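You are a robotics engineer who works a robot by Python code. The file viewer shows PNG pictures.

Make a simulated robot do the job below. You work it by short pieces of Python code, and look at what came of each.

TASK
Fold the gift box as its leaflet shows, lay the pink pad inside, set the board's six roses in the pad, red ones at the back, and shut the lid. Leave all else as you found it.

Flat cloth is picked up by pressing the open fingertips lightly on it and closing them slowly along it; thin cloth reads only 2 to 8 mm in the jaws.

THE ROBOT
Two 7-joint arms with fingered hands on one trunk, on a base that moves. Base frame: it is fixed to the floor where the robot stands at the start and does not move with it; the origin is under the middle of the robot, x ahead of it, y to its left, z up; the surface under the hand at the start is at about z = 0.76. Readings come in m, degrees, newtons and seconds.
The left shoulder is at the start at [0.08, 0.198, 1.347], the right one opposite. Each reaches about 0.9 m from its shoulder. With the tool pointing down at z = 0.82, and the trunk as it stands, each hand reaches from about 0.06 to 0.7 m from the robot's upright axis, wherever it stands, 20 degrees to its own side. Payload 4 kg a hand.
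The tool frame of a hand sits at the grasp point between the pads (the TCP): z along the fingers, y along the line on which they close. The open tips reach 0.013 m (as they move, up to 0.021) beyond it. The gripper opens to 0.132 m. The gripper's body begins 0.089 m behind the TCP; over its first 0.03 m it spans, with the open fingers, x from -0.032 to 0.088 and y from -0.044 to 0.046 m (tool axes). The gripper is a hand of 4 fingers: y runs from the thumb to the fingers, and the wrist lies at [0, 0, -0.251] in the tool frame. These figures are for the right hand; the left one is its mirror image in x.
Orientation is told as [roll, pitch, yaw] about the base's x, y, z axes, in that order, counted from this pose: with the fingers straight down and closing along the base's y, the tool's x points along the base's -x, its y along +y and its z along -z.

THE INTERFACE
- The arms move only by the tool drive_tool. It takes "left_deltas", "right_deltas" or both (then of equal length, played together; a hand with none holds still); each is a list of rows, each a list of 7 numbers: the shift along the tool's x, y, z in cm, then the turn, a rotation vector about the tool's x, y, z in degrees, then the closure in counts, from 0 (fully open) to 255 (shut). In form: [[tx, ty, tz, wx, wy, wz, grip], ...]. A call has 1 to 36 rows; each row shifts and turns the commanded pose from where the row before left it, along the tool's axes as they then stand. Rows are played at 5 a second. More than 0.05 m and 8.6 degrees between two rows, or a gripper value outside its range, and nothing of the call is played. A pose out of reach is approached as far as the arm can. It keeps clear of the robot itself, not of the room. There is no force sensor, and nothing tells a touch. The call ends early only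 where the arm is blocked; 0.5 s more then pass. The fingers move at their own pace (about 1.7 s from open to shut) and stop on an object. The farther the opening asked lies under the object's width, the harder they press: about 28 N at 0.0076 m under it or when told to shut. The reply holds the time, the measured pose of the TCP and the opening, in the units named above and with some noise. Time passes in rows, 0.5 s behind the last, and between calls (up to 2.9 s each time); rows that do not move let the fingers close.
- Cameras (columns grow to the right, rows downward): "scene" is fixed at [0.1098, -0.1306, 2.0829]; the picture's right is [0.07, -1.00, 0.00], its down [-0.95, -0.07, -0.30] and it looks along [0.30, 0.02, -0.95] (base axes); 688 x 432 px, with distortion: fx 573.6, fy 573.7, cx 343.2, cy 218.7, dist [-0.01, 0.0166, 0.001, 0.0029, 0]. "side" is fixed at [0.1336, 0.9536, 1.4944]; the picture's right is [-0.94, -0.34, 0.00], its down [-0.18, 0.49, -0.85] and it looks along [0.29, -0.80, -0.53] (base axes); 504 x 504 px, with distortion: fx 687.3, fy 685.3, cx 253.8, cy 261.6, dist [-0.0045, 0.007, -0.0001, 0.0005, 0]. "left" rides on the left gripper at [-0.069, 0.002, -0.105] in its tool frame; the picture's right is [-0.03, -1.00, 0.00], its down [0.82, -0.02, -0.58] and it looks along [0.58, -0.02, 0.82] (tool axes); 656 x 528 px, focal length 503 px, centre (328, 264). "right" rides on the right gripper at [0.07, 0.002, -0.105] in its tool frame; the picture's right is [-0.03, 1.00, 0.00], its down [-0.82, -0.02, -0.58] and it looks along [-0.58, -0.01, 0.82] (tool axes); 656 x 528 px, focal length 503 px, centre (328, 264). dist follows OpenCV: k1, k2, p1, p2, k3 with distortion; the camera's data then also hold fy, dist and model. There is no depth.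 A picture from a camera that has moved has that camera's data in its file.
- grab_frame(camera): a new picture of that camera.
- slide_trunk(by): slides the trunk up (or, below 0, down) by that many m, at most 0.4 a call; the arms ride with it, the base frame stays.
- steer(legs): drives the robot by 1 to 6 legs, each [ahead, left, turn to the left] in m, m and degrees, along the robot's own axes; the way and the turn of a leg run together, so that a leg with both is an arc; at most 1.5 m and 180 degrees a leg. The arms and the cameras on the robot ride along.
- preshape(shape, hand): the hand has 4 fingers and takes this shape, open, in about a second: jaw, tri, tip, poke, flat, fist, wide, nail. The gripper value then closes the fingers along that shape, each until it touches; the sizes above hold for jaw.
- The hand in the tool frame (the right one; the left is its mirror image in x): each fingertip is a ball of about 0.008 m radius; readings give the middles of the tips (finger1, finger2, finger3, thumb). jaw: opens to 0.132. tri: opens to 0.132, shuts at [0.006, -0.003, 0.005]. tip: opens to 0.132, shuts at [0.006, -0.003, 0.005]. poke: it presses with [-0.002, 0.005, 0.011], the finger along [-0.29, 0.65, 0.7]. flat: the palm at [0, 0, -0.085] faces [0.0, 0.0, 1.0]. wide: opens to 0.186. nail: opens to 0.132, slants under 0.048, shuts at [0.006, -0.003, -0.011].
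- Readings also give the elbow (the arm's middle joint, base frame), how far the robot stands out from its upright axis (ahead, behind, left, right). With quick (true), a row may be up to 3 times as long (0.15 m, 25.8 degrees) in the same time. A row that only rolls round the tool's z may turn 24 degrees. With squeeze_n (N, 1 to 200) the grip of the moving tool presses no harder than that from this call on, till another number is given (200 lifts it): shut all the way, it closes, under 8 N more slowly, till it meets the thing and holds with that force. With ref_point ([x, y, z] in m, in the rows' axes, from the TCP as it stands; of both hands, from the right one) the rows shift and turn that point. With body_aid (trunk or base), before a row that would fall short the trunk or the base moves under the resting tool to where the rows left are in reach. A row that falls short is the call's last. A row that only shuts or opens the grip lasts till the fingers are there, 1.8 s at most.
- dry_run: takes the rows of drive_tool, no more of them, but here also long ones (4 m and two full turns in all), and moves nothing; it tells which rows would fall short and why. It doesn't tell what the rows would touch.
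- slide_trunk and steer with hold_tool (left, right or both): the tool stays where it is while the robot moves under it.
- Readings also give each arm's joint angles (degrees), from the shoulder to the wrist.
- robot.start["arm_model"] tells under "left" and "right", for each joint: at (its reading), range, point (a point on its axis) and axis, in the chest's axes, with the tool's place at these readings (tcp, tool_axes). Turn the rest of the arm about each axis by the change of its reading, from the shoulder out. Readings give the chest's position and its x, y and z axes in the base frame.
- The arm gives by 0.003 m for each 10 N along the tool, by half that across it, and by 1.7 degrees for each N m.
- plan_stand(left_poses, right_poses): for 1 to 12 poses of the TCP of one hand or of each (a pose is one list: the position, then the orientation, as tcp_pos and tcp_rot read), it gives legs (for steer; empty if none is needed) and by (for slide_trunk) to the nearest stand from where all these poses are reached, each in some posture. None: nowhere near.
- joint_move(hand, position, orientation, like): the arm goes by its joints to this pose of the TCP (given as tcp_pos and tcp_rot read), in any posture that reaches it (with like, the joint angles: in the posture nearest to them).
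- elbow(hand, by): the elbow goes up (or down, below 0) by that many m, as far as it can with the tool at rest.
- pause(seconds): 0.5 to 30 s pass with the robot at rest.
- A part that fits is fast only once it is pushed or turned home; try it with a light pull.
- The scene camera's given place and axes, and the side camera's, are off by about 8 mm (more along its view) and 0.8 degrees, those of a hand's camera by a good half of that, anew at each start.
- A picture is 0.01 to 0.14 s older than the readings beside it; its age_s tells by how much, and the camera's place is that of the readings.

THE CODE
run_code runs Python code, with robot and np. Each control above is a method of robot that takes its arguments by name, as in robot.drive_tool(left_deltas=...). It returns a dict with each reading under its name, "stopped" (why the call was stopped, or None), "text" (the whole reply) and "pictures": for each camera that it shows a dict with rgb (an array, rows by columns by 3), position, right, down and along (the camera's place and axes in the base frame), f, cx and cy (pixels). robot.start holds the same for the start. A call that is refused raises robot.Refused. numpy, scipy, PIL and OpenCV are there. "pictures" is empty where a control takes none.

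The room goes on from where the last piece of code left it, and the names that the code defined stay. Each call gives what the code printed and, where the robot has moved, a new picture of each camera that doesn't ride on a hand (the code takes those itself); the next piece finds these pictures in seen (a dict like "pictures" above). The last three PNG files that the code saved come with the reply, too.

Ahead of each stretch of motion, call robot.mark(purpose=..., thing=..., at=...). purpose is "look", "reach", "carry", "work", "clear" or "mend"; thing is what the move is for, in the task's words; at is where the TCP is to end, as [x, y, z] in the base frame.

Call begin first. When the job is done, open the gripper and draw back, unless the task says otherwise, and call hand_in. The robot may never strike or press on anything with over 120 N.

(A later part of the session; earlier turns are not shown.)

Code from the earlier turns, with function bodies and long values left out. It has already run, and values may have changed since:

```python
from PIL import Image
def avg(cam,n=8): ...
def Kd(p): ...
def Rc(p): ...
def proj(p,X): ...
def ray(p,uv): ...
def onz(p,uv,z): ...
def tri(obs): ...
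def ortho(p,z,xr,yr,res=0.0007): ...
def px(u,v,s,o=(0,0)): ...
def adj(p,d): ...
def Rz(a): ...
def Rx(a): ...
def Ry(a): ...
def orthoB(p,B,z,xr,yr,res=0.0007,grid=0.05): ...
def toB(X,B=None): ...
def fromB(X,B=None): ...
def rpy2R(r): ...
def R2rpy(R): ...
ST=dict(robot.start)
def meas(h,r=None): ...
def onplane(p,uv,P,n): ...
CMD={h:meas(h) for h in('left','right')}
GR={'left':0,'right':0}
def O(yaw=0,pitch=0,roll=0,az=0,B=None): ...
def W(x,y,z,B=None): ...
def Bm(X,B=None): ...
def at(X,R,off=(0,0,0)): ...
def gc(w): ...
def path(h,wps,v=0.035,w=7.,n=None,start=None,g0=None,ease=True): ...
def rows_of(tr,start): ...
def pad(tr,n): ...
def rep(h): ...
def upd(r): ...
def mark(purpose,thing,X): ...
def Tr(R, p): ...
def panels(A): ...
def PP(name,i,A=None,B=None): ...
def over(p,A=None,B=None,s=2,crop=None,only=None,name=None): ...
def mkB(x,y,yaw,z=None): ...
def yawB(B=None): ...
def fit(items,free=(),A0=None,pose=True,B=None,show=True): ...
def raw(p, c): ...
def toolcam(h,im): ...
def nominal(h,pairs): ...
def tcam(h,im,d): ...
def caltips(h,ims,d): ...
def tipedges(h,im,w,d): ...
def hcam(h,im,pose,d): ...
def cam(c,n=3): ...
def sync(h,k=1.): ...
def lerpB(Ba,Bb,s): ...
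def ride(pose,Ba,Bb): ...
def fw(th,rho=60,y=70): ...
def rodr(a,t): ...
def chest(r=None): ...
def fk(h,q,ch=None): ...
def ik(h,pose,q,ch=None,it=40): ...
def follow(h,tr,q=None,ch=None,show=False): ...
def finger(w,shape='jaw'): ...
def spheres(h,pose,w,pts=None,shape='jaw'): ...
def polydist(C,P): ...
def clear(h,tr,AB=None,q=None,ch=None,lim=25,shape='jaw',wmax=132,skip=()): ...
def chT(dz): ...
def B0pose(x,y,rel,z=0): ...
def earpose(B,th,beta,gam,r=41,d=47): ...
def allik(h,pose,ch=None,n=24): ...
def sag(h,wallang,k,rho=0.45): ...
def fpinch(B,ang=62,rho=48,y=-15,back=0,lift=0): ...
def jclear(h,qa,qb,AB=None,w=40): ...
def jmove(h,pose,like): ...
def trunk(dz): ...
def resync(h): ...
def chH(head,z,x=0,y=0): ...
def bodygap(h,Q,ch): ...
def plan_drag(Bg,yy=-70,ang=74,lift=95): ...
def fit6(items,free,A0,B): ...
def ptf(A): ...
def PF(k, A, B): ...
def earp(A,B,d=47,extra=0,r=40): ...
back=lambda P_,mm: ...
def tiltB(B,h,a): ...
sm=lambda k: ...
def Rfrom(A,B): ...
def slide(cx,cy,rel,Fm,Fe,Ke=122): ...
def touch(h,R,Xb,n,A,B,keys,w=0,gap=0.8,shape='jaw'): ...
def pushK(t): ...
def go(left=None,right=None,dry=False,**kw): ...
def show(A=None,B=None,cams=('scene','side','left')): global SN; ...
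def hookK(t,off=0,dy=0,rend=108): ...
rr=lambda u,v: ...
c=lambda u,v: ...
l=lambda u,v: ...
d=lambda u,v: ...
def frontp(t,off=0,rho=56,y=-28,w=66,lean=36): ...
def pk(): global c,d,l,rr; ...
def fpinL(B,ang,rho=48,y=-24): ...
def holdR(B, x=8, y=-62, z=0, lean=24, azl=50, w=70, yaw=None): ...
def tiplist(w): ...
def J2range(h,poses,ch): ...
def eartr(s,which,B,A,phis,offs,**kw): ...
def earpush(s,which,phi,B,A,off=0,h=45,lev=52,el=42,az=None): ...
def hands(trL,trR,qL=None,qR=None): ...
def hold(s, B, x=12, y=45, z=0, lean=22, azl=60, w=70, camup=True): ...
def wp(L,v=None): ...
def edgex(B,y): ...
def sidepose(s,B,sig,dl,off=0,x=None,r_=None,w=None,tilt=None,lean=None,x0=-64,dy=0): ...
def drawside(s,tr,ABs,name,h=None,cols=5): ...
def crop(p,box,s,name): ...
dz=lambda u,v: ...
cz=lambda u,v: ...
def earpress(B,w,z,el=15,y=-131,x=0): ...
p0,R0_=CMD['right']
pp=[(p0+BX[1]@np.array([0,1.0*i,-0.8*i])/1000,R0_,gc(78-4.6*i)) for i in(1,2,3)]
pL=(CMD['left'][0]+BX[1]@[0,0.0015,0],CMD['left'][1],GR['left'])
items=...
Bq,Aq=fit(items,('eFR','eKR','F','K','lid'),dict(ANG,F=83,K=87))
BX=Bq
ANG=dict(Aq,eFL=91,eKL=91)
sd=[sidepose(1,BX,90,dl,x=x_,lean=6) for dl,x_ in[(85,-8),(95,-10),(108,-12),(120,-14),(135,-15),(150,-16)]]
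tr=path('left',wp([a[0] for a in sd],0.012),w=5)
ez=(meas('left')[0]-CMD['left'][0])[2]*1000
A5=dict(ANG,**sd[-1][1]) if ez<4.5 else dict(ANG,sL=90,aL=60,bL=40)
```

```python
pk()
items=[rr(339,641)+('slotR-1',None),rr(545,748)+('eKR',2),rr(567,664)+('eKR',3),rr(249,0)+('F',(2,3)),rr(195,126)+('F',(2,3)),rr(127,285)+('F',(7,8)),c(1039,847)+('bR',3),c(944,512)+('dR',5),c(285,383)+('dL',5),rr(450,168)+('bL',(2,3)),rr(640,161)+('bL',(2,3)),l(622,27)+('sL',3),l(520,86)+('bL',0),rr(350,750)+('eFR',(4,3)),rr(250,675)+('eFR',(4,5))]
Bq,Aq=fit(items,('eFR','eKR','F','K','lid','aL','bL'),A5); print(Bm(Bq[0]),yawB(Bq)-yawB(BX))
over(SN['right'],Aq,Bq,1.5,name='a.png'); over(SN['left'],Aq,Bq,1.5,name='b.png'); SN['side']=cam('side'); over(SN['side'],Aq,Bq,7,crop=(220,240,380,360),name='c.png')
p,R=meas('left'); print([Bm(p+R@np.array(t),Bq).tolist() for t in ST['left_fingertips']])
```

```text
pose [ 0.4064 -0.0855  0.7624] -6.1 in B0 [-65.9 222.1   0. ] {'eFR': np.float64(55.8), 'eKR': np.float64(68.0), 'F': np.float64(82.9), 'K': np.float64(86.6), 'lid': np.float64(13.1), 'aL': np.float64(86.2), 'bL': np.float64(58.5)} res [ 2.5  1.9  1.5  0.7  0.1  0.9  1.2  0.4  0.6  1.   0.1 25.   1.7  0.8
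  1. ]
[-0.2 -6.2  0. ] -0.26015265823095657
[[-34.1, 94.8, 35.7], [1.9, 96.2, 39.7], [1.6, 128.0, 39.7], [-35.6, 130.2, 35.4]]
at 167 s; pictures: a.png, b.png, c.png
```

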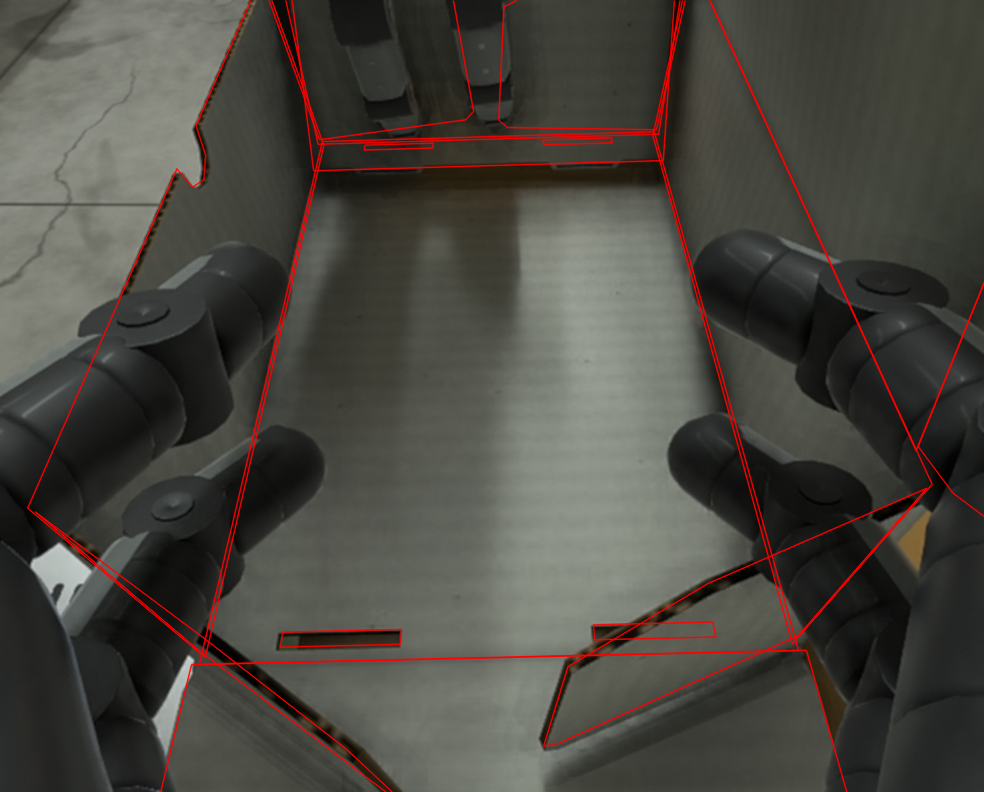

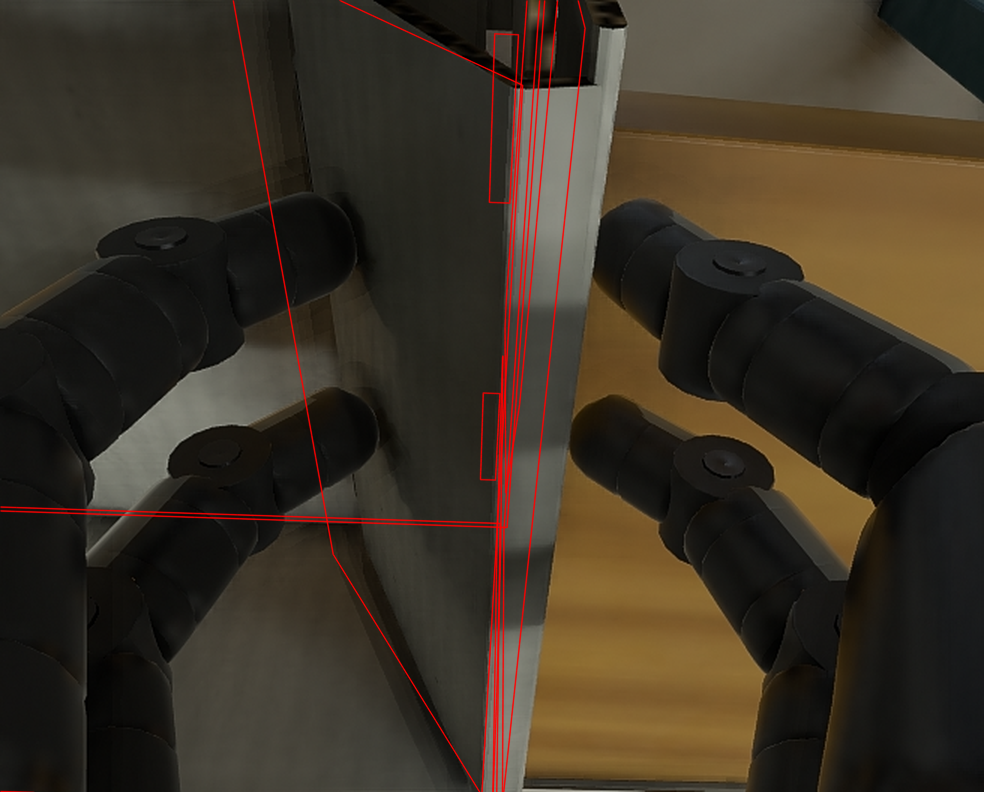

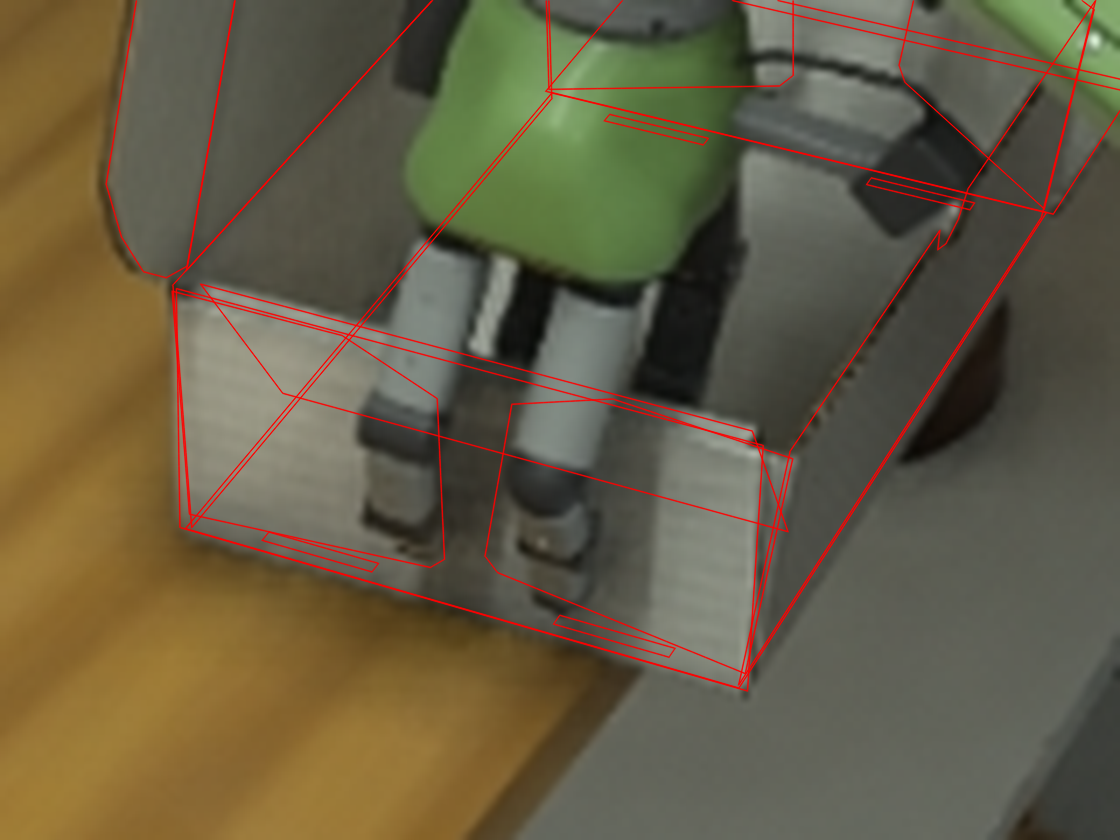

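```python
BX=Bq; ANG=dict(Aq); sync('left',0.5)
sd=[sidepose(1,BX,90,dl,x=-16,lean=le) for dl,le in[(157,5),(164,4),(171,3),(180,2)]]
tr=path('left',wp([a[0] for a in sd],0.006),w=3,ease=False); print(len(tr),[Bm(t[0]).tolist() for t in tr],[round(132*(1-t[2]/255)) for t in tr],Bm(CMD['left'][0]))
tr=tr+[tr[-1][:2]+(255,)]*3
pr,Rr=CMD['right']; trR=path('right',[((pr+[0,0,0.008],Rr),gc(72)),((pr+BX[1]@[0,-0.012,0.022],Rr),gc(72))],n=4)
Q=clear('left',tr,(ANG,BX),lim=25,skip=('sL','bL','eFL','eKL')); clear('right',trR,(ANG,BX),lim=15,skip=('eFR','eKR'))
```

```text
5 [[-16.5, 107.8, 37.4], [-16.4, 109.1, 34.0], [-16.3, 113.0, 30.2], [-16.2, 115.7, 27.8], [-16.2, 117.6, 26.4]] [31, 25, 18, 12, 9] [-16.7 111.5  39.6]
left maxerr 0.0 at 0 margins [ 87.  48.  46.  69. 119.  33. 147.] end [ -15.  -16.   48.   73.   45. -129.  -25.] maxstep 2.0
   {'floor/tip': (13, 7), 'tuck/wrist': (14, 3), 'table/tip': (14, 4)}
right maxerr 0.1 at 1 margins [ 83.  69.  42.  17.  39.  19. 137.] end [  24.    3.   53.   19.  125. -145.   35.] maxstep 2.0
   {'dR/fing': (-2, 3)}
at 167 s; pictures: none, as the robot has not moved
```

```python
fin=sd[-1][0]; fin=(fin[0]+BX[1]@[0,0.0005,0],fin[1])
tr=path('left',[(fin,gc(9))],n=6); tr=tr+[tr[-1][:2]+(255,)]*3
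trR=path('right',[((pr+[0,0,0.008],Rr),gc(68)),((pr+BX[1]@[-0.006,-0.02,0.02],Rr),gc(68))],n=4)
mark('work','gift box left inner flap',fin[0]); r=go(left=tr,right=trR,squeeze_n=18); print(ST['left_fingertips'])
A6=dict(ANG,sL=90,aL=90,bL=90); show(A6,BX,['scene','left','right'])
```

```text
left tcp(box) [-14.3 119.2  28.5] err [1.9 1.  2.1] [-0.5 -0.7  0.1] open 0.0156 q [-15.0, -17.3, 48.7, 73.8, 45.5, -128.2, -26.0]
right tcp(box) [  -5.7 -130.   111. ] err [ 0.5  1.7 -0.1] [-0.  -0.1 -0.3] open 0.0671 q [25.4, 2.1, 54.7, 18.1, 125.6, -146.8, 35.5]
[[-0.0183, 0.0092, 0.0023], [0.0181, 0.0106, 0.0021], [0.0184, -0.0109, 0.0022], [-0.0193, -0.0082, 0.0017]]
at 169 s; pictures: scene, side, a.png, b.png, c.png
```

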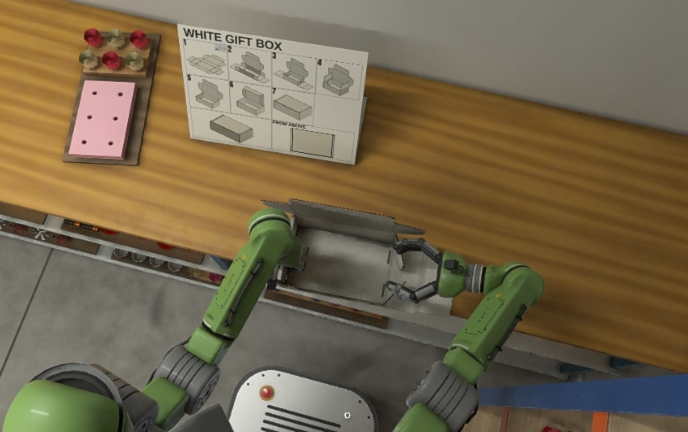

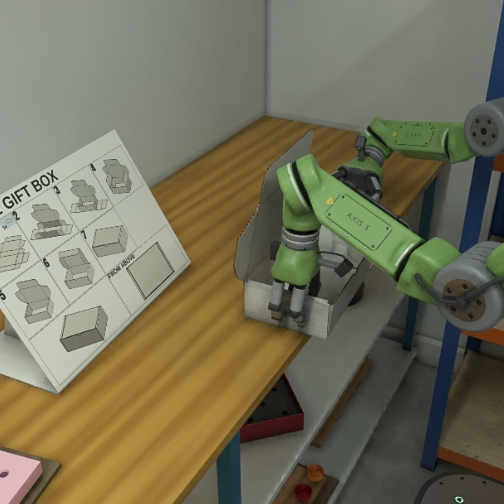

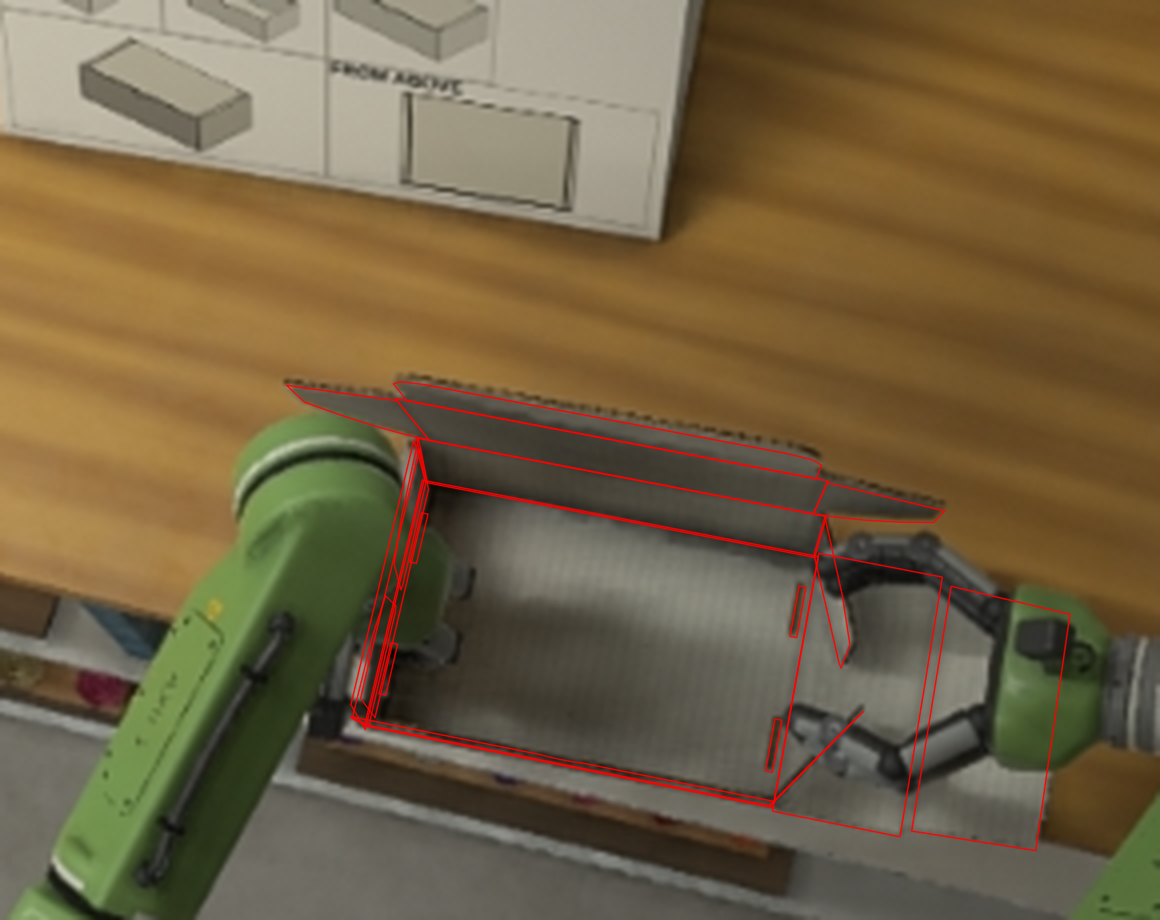

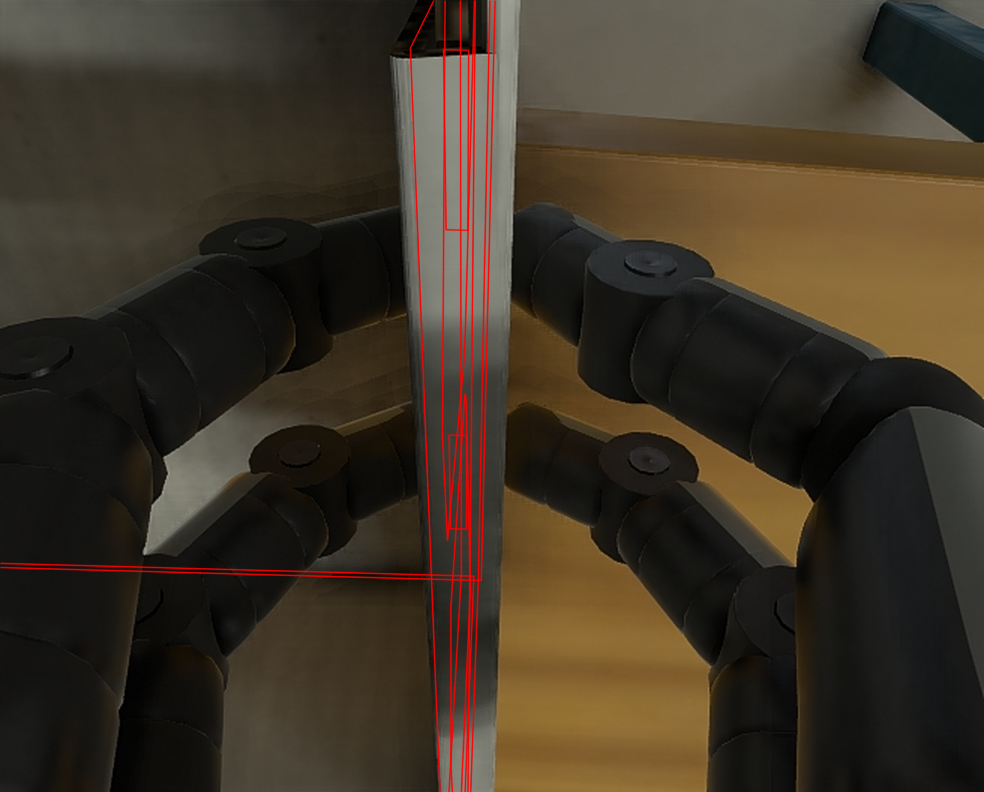

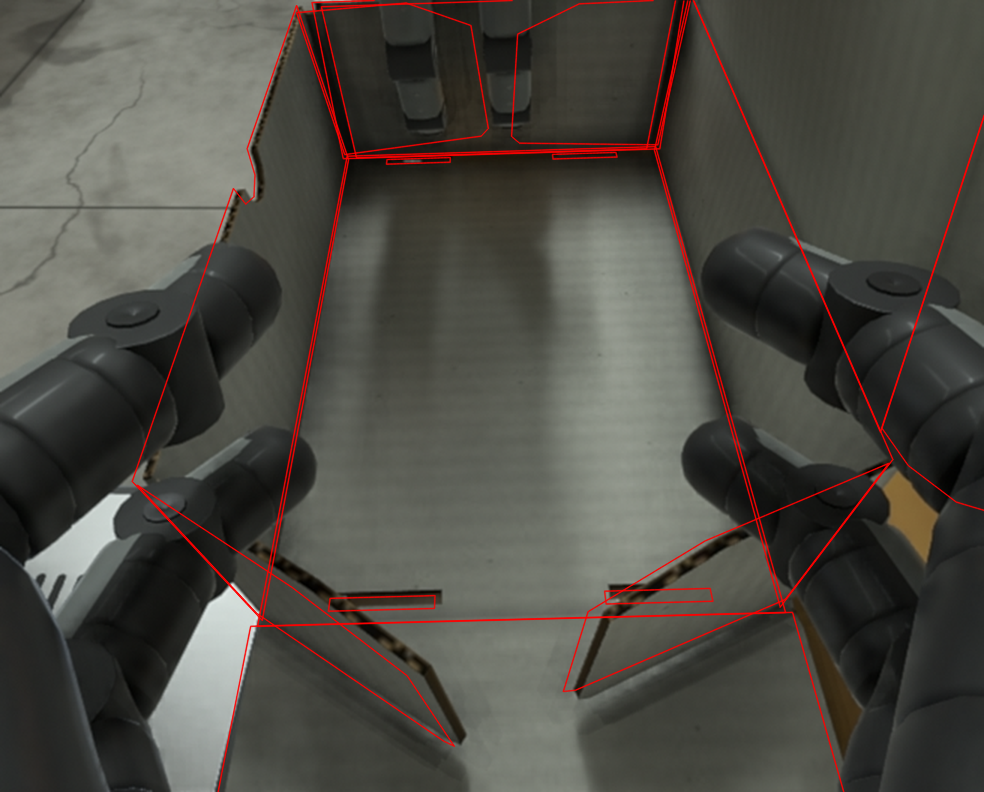

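```python
SN['right']=cam('right',10); im=SN['right']['rgb'][0:140,190:470].astype(float); im=np.clip((im-10)*2.4,0,255).astype(np.uint8); Image.fromarray(im).resize((1400,700),Image.LANCZOS).save('a.png')
SN['side']=cam('side',6); crop(SN['side'],(220,240,380,360),7,'b.png')
g=robot.grab_frame(camera='left'); print({k:v for k,v in g.items() if k not in('pictures','text')}); print(g['text'][:600])
```

```text
{'stopped': None, 'taken': ''}
taken
at 169 s; pictures: a.png, b.png
```

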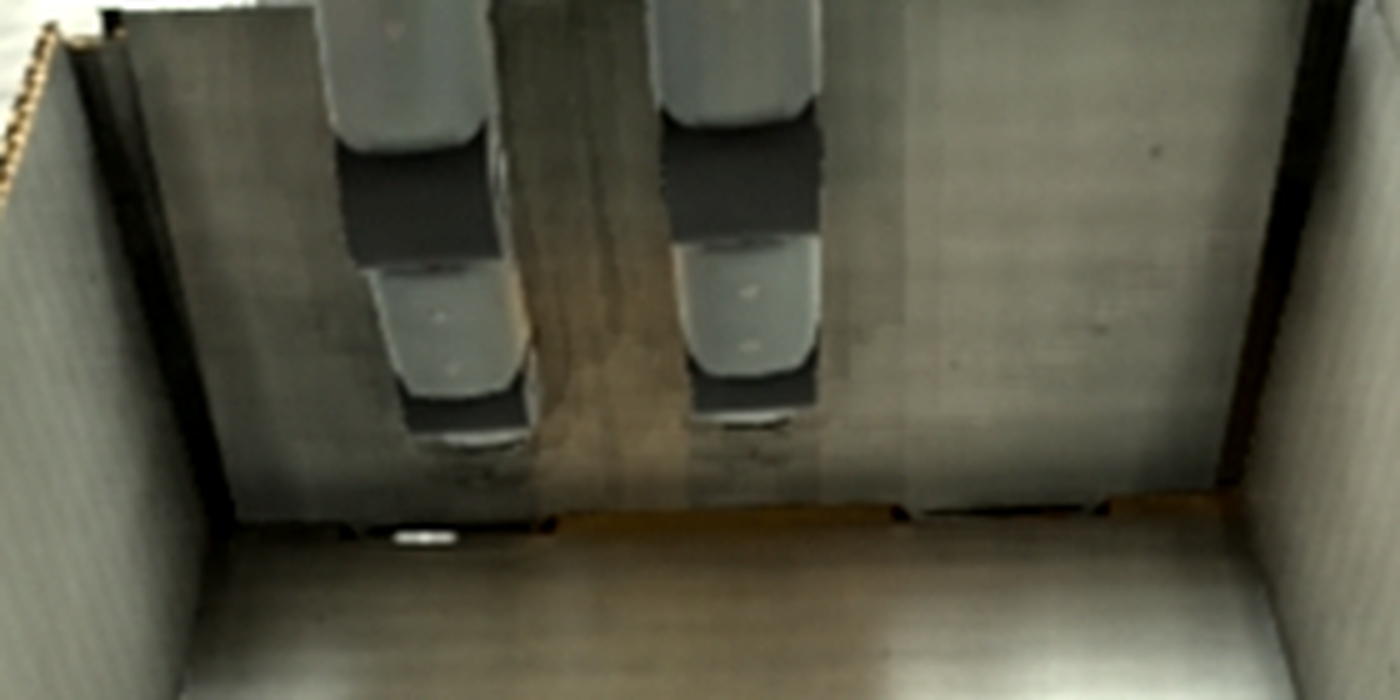

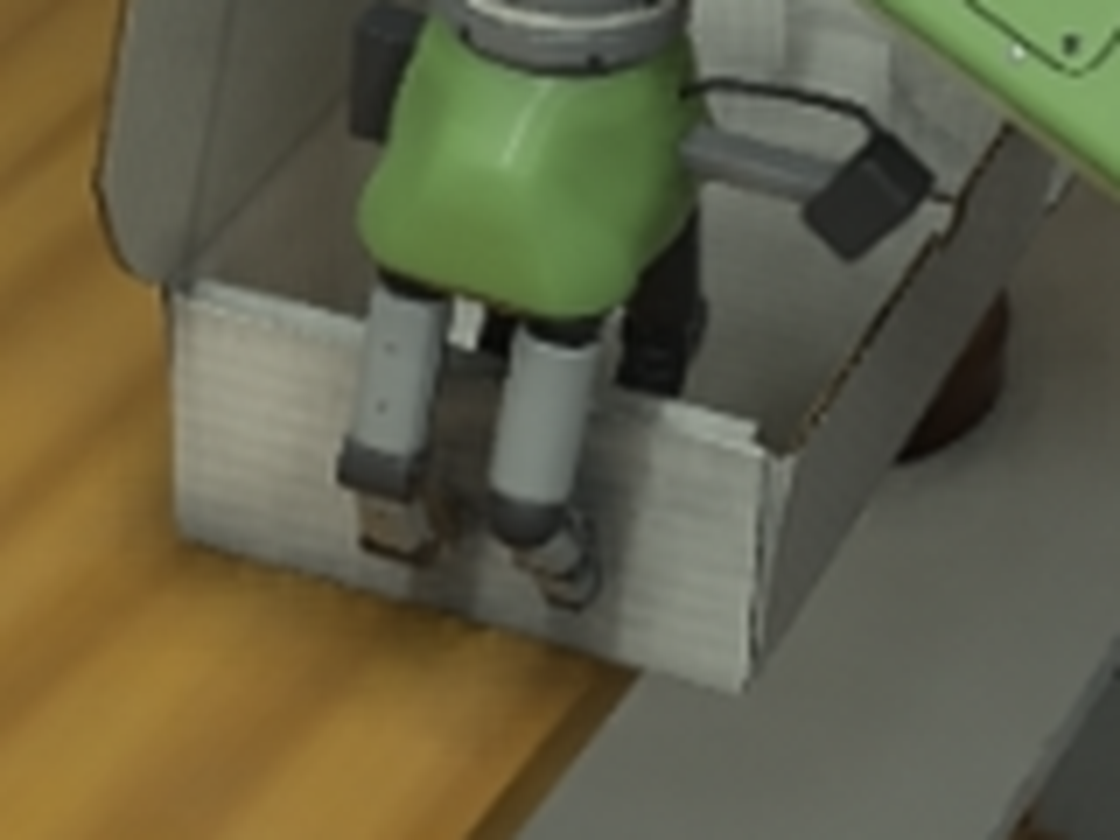

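```python
pk()
items=[rr(386,598)+('slotR-1',None),rr(462,741)+('eFR',2),rr(428,668)+('eFR',3),rr(579,695)+('eKR',2),rr(607,613)+('eKR',3),rr(300,14)+('F',2),rr(254,146)+('F',(2,3)),c(799,610)+('slotR1',None),c(774,744)+('slotR-1',None),c(1039,847)+('bR',3),c(944,503)+('dR',5),c(285,381)+('dL',5)]
Bq,Aq=fit(items,('eFR','eKR','F','K','lid'),A6); BX=Bq; ANG=dict(Aq); print(np.round(panels(ANG)['eFR'][2:4]),np.round(panels(ANG)['eKR'][2:4]))
keys=[(0,0),(10,0),(20,0),(32,0),(45,0),(58,0),(70,0),(82,0),(91,4),(92,25),(92,50),(92,75),(90,90),(90,105),(90,120),(90,135),(90,150),(90,165),(90,180)]
for Bc in[B0pose(-80,350,0),B0pose(-78,380,0),B0pose(-70,370,-2.5)]:
    sd=[sidepose(-1,Bc,*k) for k in keys]; trS=[a[0] for a in sd]; pre=(trS[0][0]+Bc[1]@[-0.004,-0.034,-0.002],)+trS[0][1:]
    q=[q for q in allik('right',pre[:2]) if q[5]<0][0]; print(round(edgex(Bc,-256)),np.round(q)); 
    Q=clear('right',[pre]+trS,None,q,lim=90,skip=('table',)); print(J2range('right',trS[::2],chest())); print(np.round(Q[::4]))
```

```text
pose [ 0.4069 -0.084   0.7624] -5.6 in B0 [-65.7 223.7   0. ] {'eFR': np.float64(56.1), 'eKR': np.float64(65.4), 'F': np.float64(84.7), 'K': np.float64(85.6), 'lid': np.float64(13.6)} res [0.6 1.3 0.9 2.4 0.9 7.  0.2 1.2 0.7 1.3 0.7 0.6]
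[[ -17. -158.   12.]
 [ -22. -158.   60.]] [[  11. -147.   11.]
 [  15. -147.   60.]]
-33 [  41.   12.  -10.   67.  119. -142.  -68.]
right maxerr 0.0 at 11 margins [ 66.  65.  16.  38.  42.  22. 103.] end [ -28.   10.    5.   96.   50. -137.  -11.] maxstep 10.0
   {'rack/wrist': (21, 0), 'rack2/wrist': (21, 0), 'rack2/fore': (60, 0), 'rack/fore': (62, 0)}
[(36, -5, -6), (35, -10, -25), (28, -10, -30), (18, -9, -32), (8, -9, -33), (-6, -6, -32), (-20, 0, -25), (-27, 3, -19), (-29, 4, -17), (-28, 2, -19)]
[[  41.   12.  -10.   67.  119. -142.  -68.]
 [  32.    1.   -3.   91.  122. -140.  -49.]
 [  13.   -1.    3.  104.  105. -125.  -38.]
 [ -15.    3.    9.  107.   73. -132.  -16.]
 [ -29.   10.    7.   97.   55. -142.   -6.]]
-35 [  37.    5.   -3.   68.  117. -136.  -70.]
right maxerr 0.1 at 11 margins [ 70.  59.  23.  44.  47.  25. 100.] end [ -31.    8.   13.   87.   47. -134.  -10.] maxstep 10.0
   {'rack/wrist': (51, 0), 'rack2/wrist': (51, 0), 'rack2/fore': (87, 0), 'rack/fore': (89, 0)}
[(32, -8, -8), (30, -13, -29), (23, -12, -33), (13, -10, -33), (2, -9, -34), (-11, -5, -30), (-24, 2, -22), (-30, 6, -16), (-33, 7, -13), (-31, 5, -15)]
[[  37.    5.   -3.   68.  117. -136.  -70.]
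 [  28.   -6.    5.   88.  117. -132.  -53.]
 [   8.   -6.   12.  100.  100. -118.  -40.]
 [ -20.    0.   18.   99.   68. -127.  -16.]
 [ -32.    9.   16.   87.   52. -137.   -6.]]
-32 [  39.   -1.    5.   65.  116. -135.  -71.]
right maxerr 0.1 at 11 margins [68. 53. 31. 49. 48. 28. 99.] end [ -30.    3.   24.   81.   46. -131.  -10.] maxstep 10.0
   {'rack/wrist': (46, 0), 'rack2/wrist': (46, 0), 'rack2/fore': (84, 0), 'rack/fore': (89, 0)}
[(34, -10, -13), (32, -14, -31), (25, -14, -35), (15, -12, -35), (4, -11, -35), (-10, -6, -31), (-22, 1, -23), (-29, 6, -16), (-32, 7, -13), (-30, 5, -15)]
[[  39.   -1.    5.   65.  116. -135.  -71.]
 [  29.  -12.   15.   84.  116. -130.  -55.]
 [   9.  -12.   22.   95.   98. -116.  -42.]
 [ -19.   -6.   28.   93.   66. -124.  -18.]
 [ -31.    3.   26.   81.   50. -135.   -7.]]
at 169 s; pictures: none, as the robot has not moved
```

```python
Bn=B0pose(-78,380,0); pl=CMD['left']; pe=ride(pl,BX,Bn)
pm=ride(pl,BX,lerpB(BX,Bn,0.15)); 
trL=path('left',[((pm[0]+[0,0,.002],pm[1]),255),((pe[0]+[0,0,.001],pe[1]),255)],v=0.02)
n=len(trL); print(n)
sd0=sidepose(-1,Bn,0,0,r_=54,off=2)[0]; Rs=sd0[1]; pre=(sd0[0]+Bn[1]@[-0.004,-0.034,-0.002],Rs)
pr,Rr=CMD['right']
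trR=path('right',[((W(-22,-300,105,Bn),O(yaw=-65,roll=72,B=Bn)),gc(45)),((W(-58,-312,58,Bn),O(yaw=-22,roll=72,pitch=-8,B=Bn)),gc(12)),((pre[0]+Bn[1]@[-0.004,-0.012,0.022],Rs),gc(4)),(pre,gc(4),0.015)],v=0.03,w=7.5)
trR=[(pr,Rr,GR['right'])]*4+trR; print(len(trR),Bm(pr,Bn))
AB=[(ANG,lerpB(BX,Bn,np.linalg.norm((t[0]-pl[0])[:2])/np.linalg.norm((pe[0]-pl[0])[:2]))) for t in trL]
Q=clear('right',trR,AB,lim=60); print(J2range('right',trR[4::2],chest())); Q=clear('left',trL,None,lim=60,skip=('table',)); print(J2range('left',trL[::3],chest()))
r=go(left=trL,right=trR,dry=True)
```

```text
10
22 [  12.9 -289.8  111.1]
right maxerr 0.0 at 0 margins [68. 49. 34. 16. 37. 14. 95.] end [  37.   -7.   25.   47.  113. -132.  -77.] maxstep 12.0
   {'table/tip': (11, 20), 'table/fing': (11, 21), 'dR/fing': (12, 0), 'eFR/tip': (14, 0), 'eKR/tip': (14, 0), 'bR/tip': (17, 21), 'table/body': (17, 21), 'eFR/fing': (25, 0), 'dR/tip': (26, 3), 'eKR/fing': (29, 0), 'bR/fing': (33, 21), 'lid/tip': (34, 0), 'F/tip': (36, 0), 'rack/wrist': (40, 17), 'rack2/wrist': (40, 17), 'table/wrist': (44, 21), 'K/tip': (47, 0), 'lid/fing': (47, 0), 'F/fing': (52, 0)}
[(26, 11, 11), (27, 7, -4), (29, 3, -11), (31, 0, -16), (33, -3, -18), (35, -5, -20), (37, -7, -20), (39, -7, -11), (37, -5, -6)]
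left maxerr 0.1 at 9 margins [ 93.  47.  46.  69. 116.  33. 120.] end [   9.  -18.   46.   78.   48. -131.  -52.] maxstep 3.0
   {}
[(-14, -3, -26), (-6, -4, -28), (3, -5, -29), (9, -5, -28)]
dry 22 every row is in reach
left fingertips at the last pose, as now bent (base frame): [[0.404, 0.185, 0.785], [0.439, 0.179, 0.787], [0.442, 0.198, 0.787], [0.406, 0.204, 0.785]]
right fingertips at the last pose, as now bent (base frame): [[0.291, -0.187, 0.778], [0.325, -0.2, 0.781], [0.321, -0.223, 0.7], [0.288, -0.21, 0.699]]
at 169 s; pictures: scene, side
```

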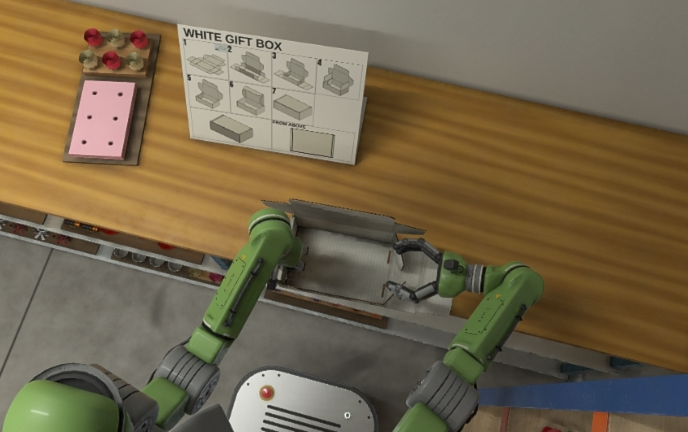

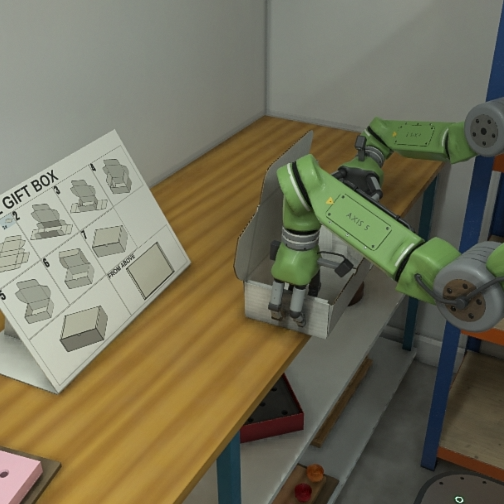

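```python
mark('carry','gift box',pe[0]); r=go(left=trL,right=trR,squeeze_n=22)
BX=Bn; show(ANG,BX,['scene','side','right'])
```

```text
left tcp(box) [ -8.3 275.3  28.7] err [2.3 1.1 1.3] [-0.4 -0.6  0.3] open 0.0157 q [9.9, -19.0, 47.4, 77.5, 47.8, -129.8, -52.8]
right tcp(box) [ -90.7 -135.2  -23.3] err [-0.5  0.2 -1.1] [0.1 0.1 0. ] open 0.0036 q [36.8, -7.1, 24.3, 48.5, 113.5, -132.4, -75.8]
at 174 s; pictures: scene, side, a.png, b.png, c.png
```

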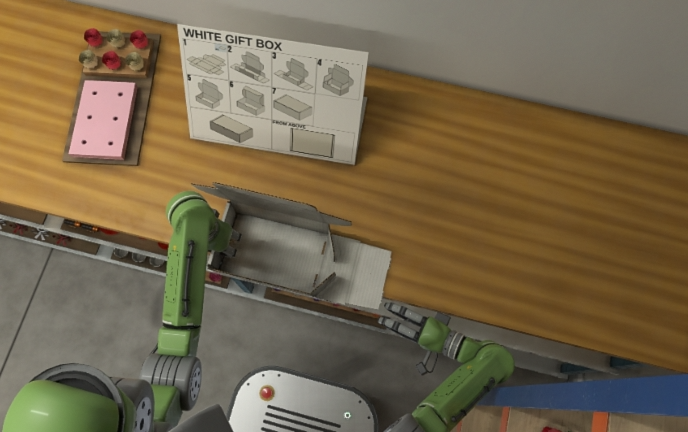

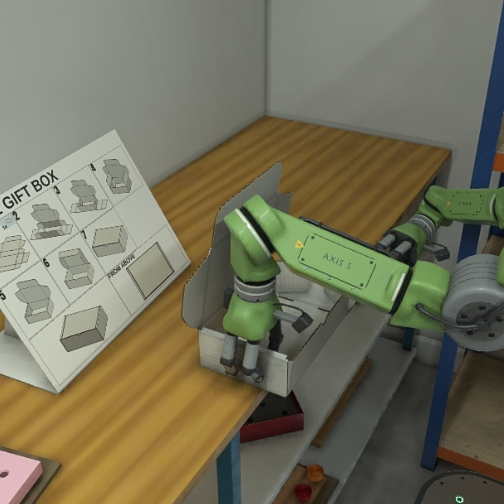

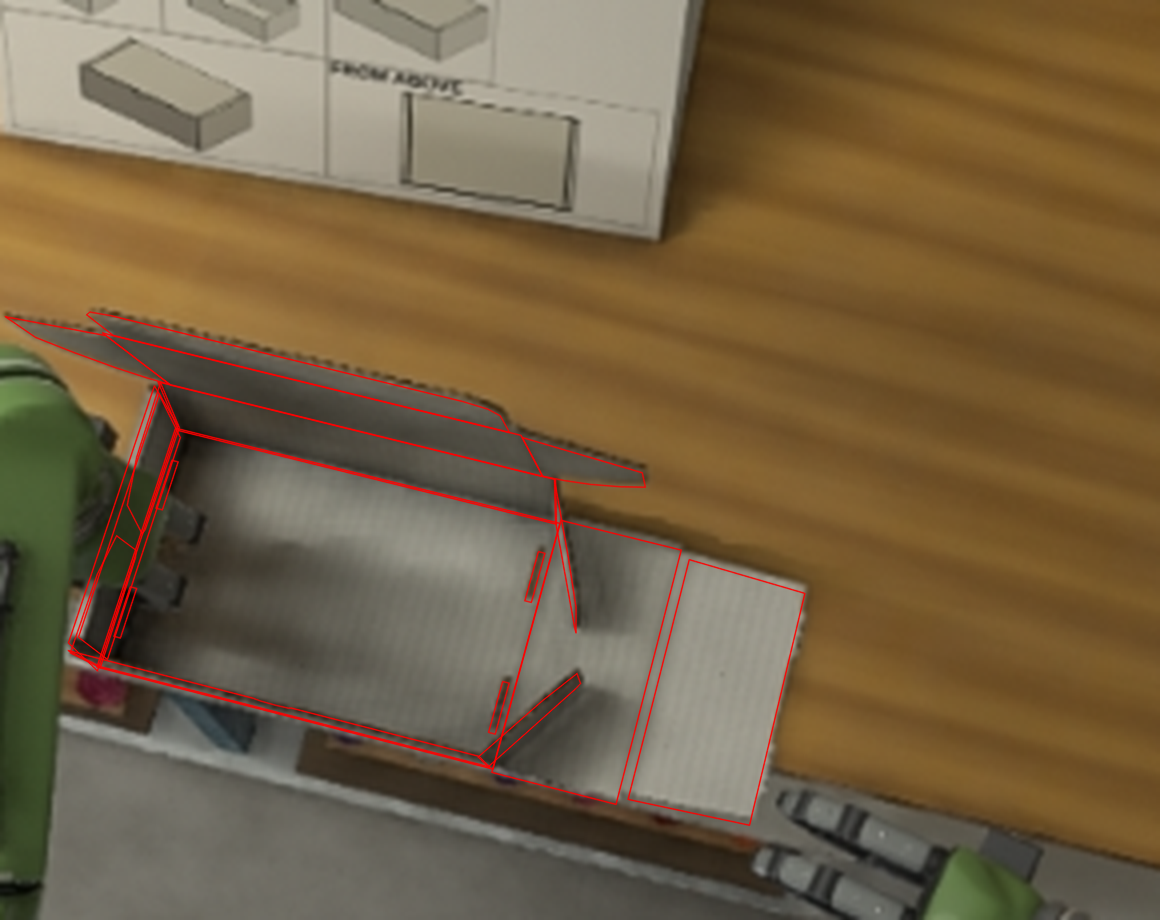

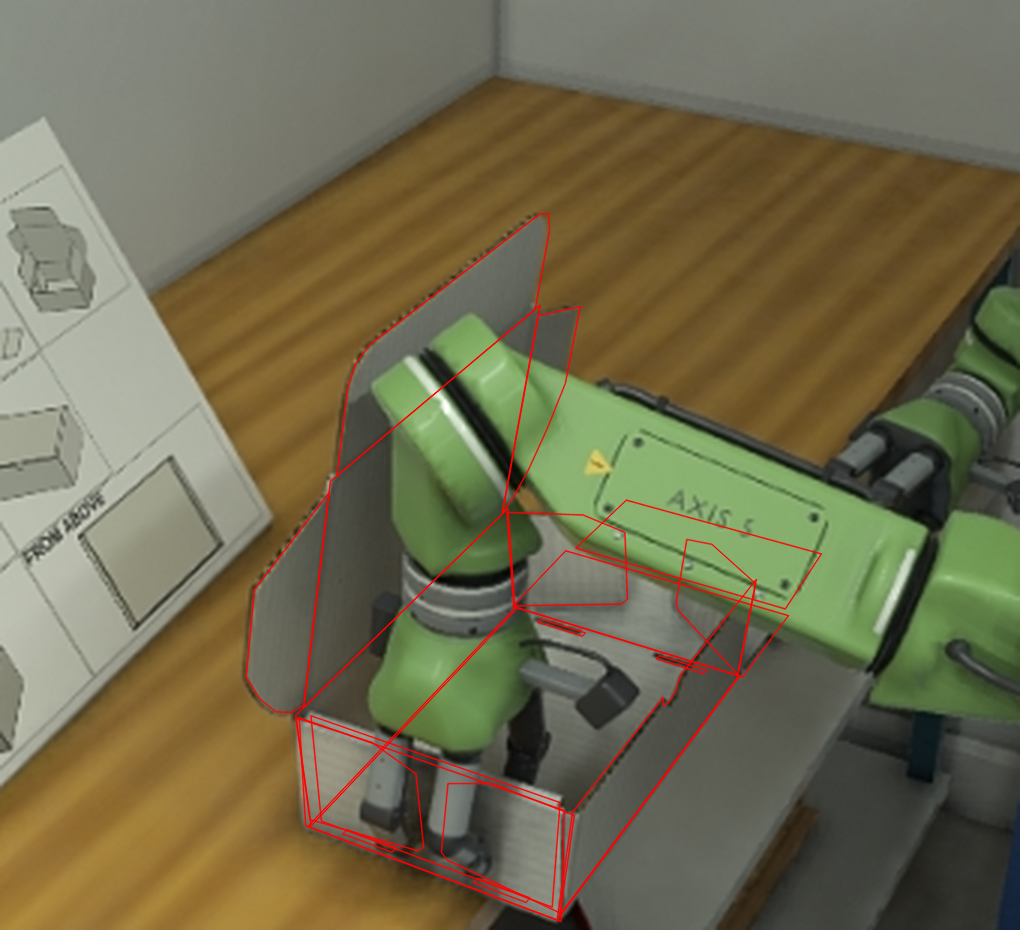

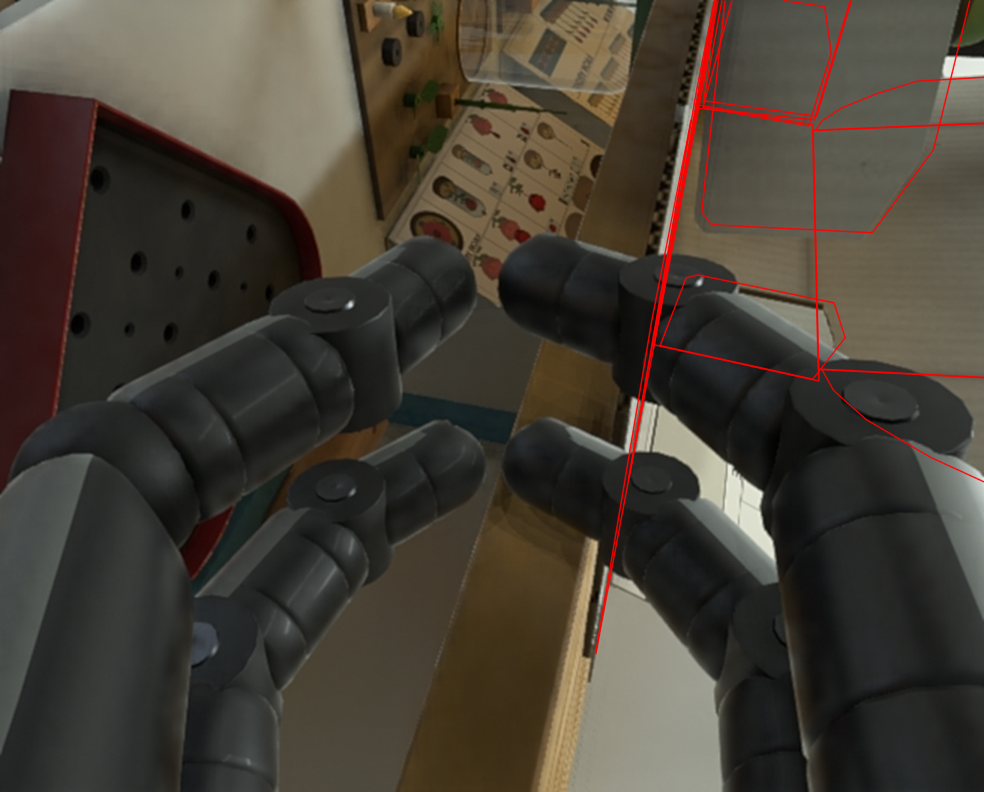

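```python
pl=CMD['left']
mark('clear','gift box left side wall',pl[0]); r=go(left=[pl+(gc(w_),) for w_ in(16,28,36)])
SN={'left':cam('left'),'scene':cam('scene',5),'side':cam('side',5)}
over(SN['left'],ANG,BX,1.5,name='a.png'); crop(SN['scene'],(190,170,360,320),6,'b.png'); crop(SN['side'],(180,270,340,410),7,'c.png')
```

```text
left tcp(box) [-15.6 118.3  25.6] err [-0.2  1.5 -1.8] [-0.4 -0.5  0.4] open 0.036 q [10.0, -19.2, 47.0, 77.6, 47.4, -129.3, -53.2]
at 176 s; pictures: scene, side, a.png, b.png, c.png
```

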